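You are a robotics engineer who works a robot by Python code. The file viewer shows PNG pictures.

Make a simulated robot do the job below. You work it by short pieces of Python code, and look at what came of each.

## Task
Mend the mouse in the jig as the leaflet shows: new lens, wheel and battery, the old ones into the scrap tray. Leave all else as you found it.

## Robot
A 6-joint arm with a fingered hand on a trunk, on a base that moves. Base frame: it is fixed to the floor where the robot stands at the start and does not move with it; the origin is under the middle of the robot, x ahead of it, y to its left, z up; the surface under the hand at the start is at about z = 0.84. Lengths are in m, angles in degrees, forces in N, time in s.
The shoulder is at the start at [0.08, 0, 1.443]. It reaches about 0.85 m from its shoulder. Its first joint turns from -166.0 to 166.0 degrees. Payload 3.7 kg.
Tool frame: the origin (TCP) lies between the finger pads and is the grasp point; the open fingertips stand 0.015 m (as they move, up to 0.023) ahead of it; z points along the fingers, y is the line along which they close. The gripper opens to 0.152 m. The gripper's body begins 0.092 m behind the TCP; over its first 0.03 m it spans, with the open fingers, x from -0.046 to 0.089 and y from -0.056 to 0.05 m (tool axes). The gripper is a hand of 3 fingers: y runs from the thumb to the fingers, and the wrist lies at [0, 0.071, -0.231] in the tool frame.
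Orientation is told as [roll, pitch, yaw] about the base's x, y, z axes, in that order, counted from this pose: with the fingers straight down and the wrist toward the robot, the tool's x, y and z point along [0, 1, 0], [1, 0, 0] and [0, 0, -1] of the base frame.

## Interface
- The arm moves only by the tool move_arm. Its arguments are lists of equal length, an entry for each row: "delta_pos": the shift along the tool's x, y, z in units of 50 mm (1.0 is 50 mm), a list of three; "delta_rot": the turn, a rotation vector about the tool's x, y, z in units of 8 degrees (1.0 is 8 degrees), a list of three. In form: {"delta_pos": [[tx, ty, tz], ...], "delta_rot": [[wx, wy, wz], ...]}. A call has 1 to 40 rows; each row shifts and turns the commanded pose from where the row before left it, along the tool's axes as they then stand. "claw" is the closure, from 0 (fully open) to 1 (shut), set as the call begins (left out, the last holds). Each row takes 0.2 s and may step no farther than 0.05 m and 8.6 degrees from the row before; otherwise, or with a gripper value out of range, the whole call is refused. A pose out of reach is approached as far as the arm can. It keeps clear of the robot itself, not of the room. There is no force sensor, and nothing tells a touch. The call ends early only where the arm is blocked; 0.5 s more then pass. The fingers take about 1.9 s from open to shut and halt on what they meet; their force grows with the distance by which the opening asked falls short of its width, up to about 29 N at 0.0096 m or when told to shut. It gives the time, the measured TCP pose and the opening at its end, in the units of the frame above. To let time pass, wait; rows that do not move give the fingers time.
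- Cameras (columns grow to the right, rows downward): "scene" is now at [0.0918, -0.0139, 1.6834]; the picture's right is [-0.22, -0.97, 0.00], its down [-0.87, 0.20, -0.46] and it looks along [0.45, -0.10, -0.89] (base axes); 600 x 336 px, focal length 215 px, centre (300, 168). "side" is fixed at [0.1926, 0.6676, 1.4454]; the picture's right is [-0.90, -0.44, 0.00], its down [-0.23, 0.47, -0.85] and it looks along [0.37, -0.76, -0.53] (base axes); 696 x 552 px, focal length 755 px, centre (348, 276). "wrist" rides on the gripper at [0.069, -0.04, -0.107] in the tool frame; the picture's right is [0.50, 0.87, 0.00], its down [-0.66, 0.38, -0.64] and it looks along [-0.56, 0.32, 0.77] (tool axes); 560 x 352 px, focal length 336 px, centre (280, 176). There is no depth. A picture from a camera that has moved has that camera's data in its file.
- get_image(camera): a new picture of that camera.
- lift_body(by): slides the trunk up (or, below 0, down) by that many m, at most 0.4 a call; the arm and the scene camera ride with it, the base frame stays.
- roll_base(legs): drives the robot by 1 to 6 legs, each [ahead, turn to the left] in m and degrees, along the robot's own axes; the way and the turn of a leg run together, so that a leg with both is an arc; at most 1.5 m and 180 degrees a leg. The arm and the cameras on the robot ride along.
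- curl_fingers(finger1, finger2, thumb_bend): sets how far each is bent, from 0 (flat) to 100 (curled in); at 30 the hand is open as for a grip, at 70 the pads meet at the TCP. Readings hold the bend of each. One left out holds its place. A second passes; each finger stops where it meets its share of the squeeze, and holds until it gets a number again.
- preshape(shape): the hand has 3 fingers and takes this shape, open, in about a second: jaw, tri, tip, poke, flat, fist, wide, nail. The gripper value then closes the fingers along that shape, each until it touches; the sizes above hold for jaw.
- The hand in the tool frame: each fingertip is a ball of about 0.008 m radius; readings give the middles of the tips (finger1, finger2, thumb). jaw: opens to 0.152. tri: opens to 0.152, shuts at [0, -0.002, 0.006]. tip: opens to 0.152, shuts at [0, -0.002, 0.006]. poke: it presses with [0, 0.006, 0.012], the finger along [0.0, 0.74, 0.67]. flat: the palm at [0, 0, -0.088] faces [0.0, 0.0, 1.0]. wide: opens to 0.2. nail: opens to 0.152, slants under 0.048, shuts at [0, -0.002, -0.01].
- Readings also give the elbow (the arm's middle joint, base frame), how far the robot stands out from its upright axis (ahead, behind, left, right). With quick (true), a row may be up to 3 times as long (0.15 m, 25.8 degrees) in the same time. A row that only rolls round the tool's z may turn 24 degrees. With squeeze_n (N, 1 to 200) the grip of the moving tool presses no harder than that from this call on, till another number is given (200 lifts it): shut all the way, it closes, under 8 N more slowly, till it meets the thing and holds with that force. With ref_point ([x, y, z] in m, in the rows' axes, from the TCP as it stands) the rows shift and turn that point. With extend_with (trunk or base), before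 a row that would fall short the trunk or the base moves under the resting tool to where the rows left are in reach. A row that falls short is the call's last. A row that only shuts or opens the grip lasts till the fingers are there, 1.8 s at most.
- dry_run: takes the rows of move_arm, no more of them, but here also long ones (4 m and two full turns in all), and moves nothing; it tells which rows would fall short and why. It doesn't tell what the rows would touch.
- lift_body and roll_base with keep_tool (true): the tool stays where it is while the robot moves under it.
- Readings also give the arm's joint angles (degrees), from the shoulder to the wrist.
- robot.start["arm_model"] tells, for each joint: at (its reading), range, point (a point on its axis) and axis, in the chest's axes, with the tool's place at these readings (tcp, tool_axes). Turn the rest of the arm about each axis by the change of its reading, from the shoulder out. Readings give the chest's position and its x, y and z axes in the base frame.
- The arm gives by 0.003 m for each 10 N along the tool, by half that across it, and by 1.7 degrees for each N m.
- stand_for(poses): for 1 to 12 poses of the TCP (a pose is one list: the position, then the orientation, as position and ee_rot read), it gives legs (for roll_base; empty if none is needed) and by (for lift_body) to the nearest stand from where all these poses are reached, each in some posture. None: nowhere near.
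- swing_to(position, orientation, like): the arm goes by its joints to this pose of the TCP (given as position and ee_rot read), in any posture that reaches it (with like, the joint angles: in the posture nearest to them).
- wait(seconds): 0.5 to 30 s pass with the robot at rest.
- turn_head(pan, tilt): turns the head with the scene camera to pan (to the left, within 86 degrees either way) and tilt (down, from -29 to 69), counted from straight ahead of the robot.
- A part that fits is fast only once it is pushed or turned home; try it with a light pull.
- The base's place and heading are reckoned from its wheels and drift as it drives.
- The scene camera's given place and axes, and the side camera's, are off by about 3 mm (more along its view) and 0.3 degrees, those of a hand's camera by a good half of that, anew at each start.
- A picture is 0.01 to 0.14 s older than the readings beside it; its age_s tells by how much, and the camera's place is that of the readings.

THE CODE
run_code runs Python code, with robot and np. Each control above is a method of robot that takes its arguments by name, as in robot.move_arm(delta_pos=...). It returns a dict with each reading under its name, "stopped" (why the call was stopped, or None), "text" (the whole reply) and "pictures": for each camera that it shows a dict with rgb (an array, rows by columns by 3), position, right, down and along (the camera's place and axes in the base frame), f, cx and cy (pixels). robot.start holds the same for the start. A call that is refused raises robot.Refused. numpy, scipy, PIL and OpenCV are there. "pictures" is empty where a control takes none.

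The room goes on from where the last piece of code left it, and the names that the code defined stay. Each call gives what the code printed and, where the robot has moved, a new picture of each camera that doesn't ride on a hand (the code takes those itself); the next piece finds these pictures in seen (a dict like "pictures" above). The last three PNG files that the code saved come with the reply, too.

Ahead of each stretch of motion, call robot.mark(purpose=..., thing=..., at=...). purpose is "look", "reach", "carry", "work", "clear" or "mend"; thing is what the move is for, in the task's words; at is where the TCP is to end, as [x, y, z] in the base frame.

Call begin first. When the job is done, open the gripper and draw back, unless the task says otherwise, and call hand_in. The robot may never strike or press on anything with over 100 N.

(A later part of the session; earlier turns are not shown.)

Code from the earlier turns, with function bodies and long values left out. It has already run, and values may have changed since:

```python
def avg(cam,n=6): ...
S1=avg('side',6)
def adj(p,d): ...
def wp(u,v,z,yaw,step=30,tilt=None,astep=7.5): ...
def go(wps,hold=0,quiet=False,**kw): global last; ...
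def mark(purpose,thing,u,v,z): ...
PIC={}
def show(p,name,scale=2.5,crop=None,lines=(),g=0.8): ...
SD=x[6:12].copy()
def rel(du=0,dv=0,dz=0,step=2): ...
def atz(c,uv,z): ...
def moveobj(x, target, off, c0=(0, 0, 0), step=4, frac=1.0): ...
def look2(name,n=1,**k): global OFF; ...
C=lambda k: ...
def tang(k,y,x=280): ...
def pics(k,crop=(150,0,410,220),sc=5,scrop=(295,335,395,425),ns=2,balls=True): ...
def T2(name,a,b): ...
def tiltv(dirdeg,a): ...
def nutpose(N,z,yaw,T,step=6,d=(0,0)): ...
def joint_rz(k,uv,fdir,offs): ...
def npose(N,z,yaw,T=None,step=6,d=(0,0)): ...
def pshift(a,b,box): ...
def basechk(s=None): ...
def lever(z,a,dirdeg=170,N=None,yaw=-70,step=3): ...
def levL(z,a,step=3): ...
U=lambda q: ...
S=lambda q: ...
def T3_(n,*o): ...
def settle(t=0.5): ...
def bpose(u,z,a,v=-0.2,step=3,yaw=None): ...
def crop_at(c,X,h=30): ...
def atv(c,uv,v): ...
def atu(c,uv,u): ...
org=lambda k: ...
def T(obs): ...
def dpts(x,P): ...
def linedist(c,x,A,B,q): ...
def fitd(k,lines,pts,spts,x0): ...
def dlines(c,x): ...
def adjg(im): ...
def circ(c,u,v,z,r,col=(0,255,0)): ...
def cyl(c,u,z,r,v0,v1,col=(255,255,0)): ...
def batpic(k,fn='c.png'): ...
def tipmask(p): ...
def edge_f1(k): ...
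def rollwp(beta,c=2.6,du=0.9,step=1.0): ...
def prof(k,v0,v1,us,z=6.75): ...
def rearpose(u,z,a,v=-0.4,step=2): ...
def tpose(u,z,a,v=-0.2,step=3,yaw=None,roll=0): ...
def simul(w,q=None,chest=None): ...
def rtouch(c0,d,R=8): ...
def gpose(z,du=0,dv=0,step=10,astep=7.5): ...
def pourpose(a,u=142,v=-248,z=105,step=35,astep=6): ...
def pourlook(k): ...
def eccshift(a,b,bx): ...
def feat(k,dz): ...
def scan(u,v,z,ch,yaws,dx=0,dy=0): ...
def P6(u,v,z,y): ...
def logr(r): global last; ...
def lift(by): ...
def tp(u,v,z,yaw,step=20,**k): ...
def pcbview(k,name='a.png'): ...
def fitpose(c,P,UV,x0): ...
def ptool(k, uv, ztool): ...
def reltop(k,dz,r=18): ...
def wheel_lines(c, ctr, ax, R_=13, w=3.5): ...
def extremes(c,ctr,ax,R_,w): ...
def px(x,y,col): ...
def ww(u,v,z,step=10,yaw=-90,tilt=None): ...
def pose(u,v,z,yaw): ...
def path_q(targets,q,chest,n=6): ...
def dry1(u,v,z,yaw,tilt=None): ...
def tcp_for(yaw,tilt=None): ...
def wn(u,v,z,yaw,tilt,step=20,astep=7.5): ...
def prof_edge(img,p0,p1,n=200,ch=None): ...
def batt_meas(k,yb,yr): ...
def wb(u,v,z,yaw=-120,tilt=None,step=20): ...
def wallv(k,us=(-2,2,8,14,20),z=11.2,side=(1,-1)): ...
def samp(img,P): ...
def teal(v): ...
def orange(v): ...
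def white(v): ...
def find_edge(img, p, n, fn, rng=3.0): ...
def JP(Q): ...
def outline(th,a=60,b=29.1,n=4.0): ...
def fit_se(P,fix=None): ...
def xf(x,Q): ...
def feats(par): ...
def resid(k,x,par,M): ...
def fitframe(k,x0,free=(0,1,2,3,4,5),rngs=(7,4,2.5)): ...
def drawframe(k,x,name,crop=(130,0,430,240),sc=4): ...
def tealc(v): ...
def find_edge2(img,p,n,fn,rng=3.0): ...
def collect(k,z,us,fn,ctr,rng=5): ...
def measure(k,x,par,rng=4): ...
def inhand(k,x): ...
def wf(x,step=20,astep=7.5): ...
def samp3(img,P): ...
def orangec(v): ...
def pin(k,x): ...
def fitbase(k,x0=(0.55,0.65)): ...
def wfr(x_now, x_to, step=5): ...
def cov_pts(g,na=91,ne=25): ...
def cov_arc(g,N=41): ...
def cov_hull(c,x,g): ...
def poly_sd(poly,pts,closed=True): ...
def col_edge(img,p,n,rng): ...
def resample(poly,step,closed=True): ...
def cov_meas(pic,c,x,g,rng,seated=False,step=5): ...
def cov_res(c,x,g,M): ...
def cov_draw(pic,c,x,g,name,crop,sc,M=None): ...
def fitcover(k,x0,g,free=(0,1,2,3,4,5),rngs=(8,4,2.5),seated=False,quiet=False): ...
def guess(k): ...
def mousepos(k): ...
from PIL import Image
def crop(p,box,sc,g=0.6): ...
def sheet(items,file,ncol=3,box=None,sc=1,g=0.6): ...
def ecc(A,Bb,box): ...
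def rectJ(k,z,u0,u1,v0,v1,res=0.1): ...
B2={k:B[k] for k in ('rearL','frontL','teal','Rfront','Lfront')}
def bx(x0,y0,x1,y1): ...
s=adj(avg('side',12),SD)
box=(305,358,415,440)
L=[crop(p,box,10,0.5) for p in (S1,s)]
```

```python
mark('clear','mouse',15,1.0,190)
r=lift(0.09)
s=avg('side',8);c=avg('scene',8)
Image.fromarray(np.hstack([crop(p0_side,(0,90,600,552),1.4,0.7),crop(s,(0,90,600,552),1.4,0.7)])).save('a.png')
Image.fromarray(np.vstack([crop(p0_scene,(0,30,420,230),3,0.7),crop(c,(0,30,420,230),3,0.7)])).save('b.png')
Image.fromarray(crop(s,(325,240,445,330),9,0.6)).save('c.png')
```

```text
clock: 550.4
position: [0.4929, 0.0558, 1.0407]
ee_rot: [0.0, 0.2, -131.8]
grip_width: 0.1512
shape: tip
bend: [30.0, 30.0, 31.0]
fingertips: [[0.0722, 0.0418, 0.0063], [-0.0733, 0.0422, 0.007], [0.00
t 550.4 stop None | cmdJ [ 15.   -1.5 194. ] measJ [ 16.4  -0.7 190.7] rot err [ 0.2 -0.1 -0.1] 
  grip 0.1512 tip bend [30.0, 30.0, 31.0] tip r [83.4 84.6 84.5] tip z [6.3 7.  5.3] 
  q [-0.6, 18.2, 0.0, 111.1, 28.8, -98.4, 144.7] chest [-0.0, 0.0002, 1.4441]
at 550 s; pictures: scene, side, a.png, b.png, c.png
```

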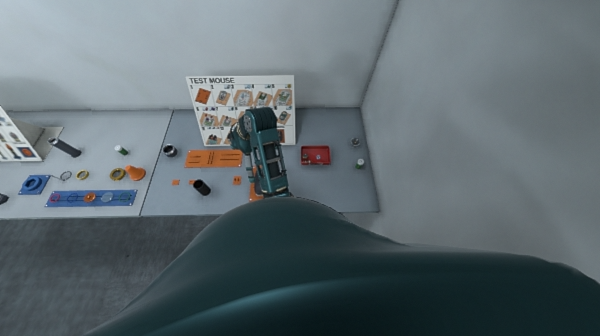

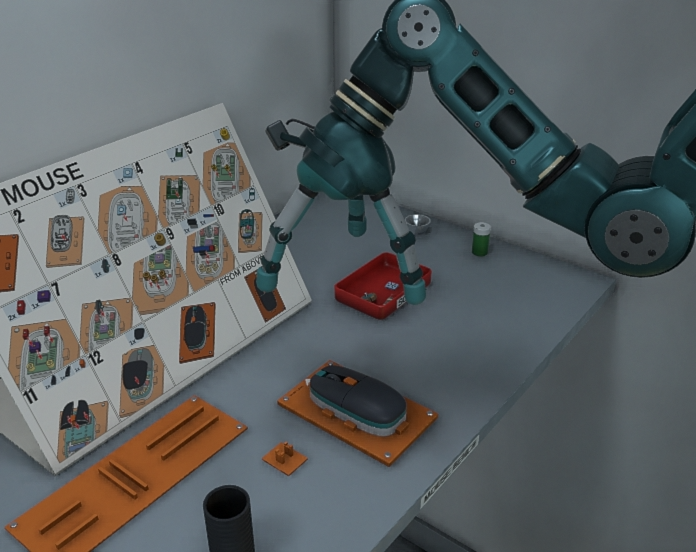

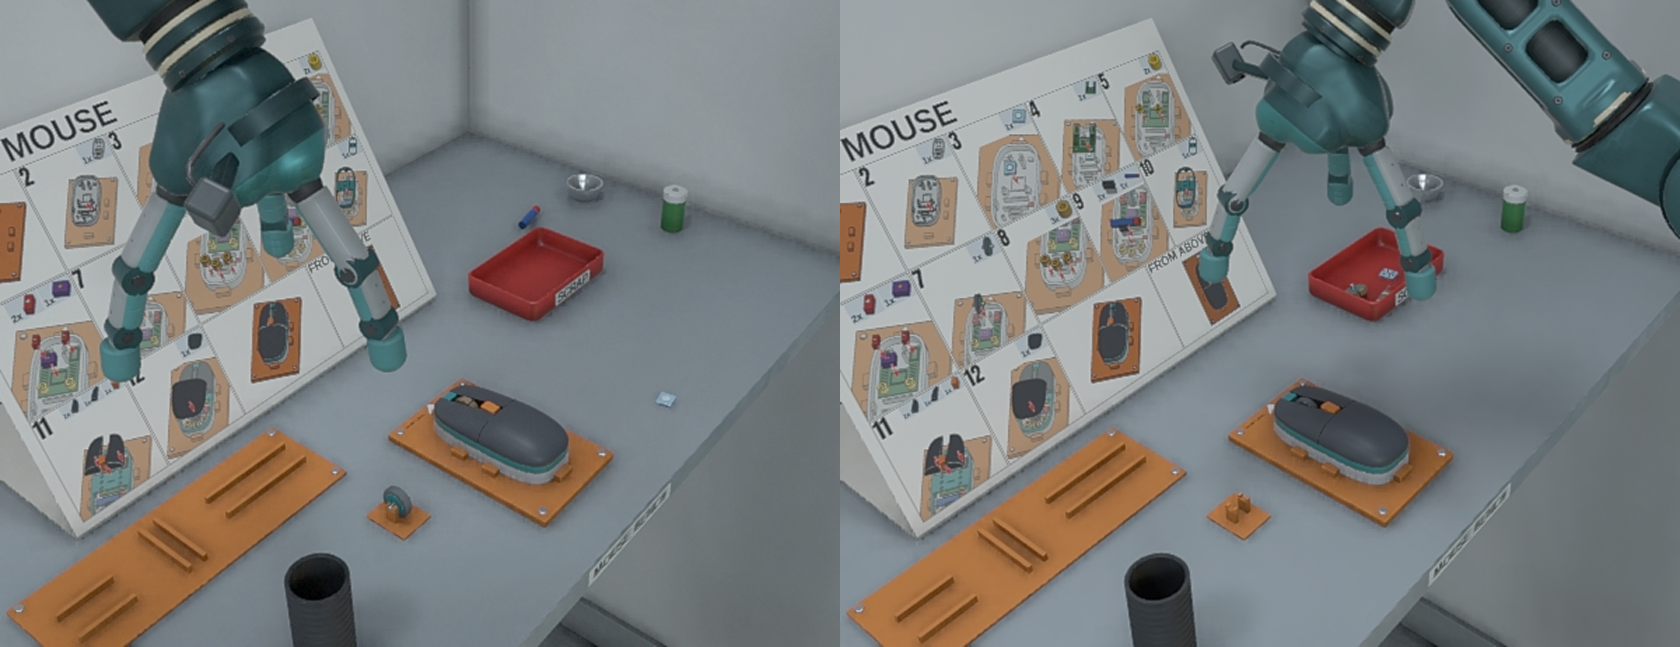

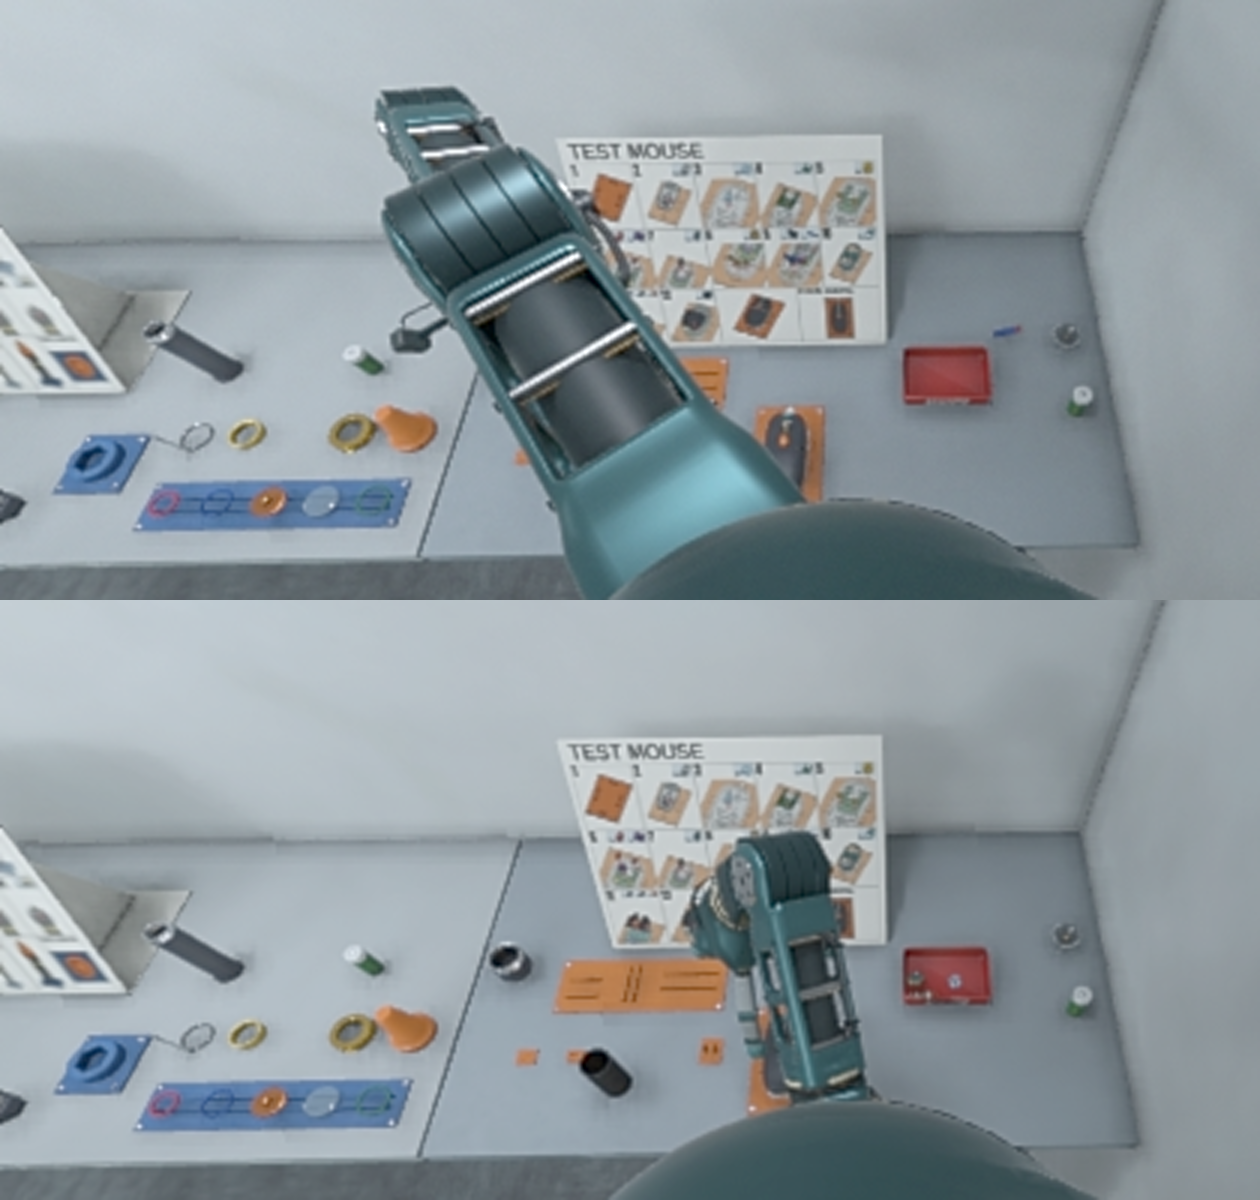

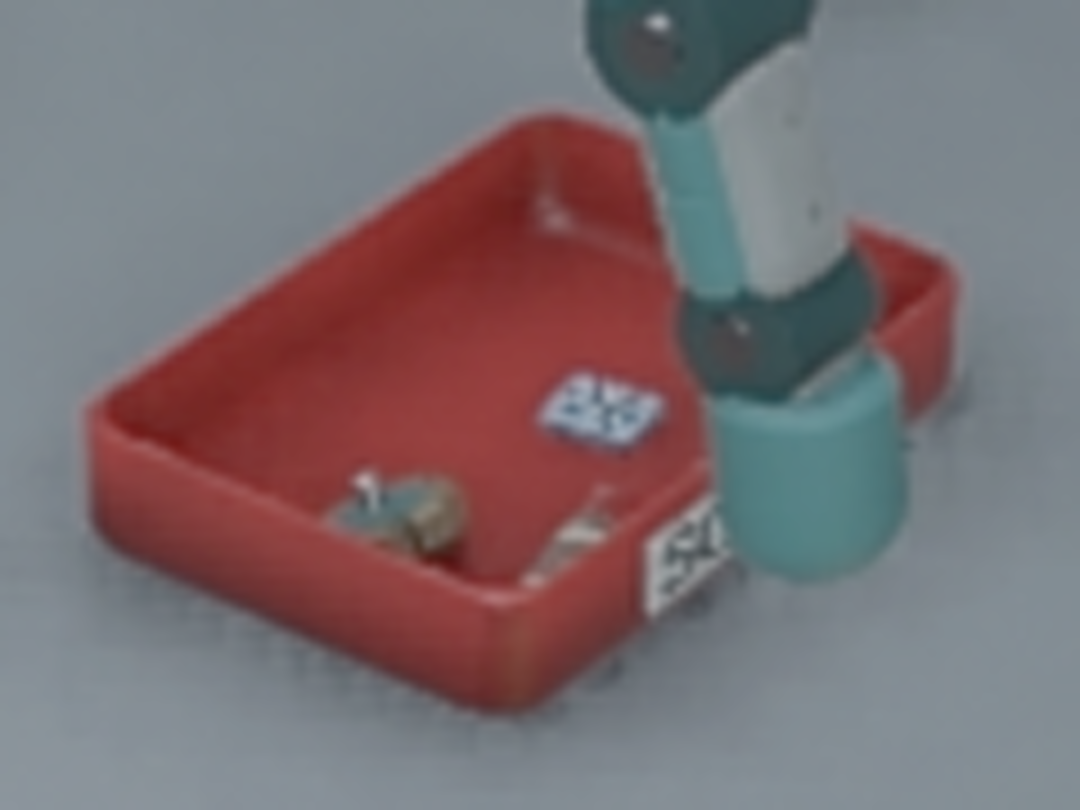

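Request:
hand_in()

```text
Handed in.
```

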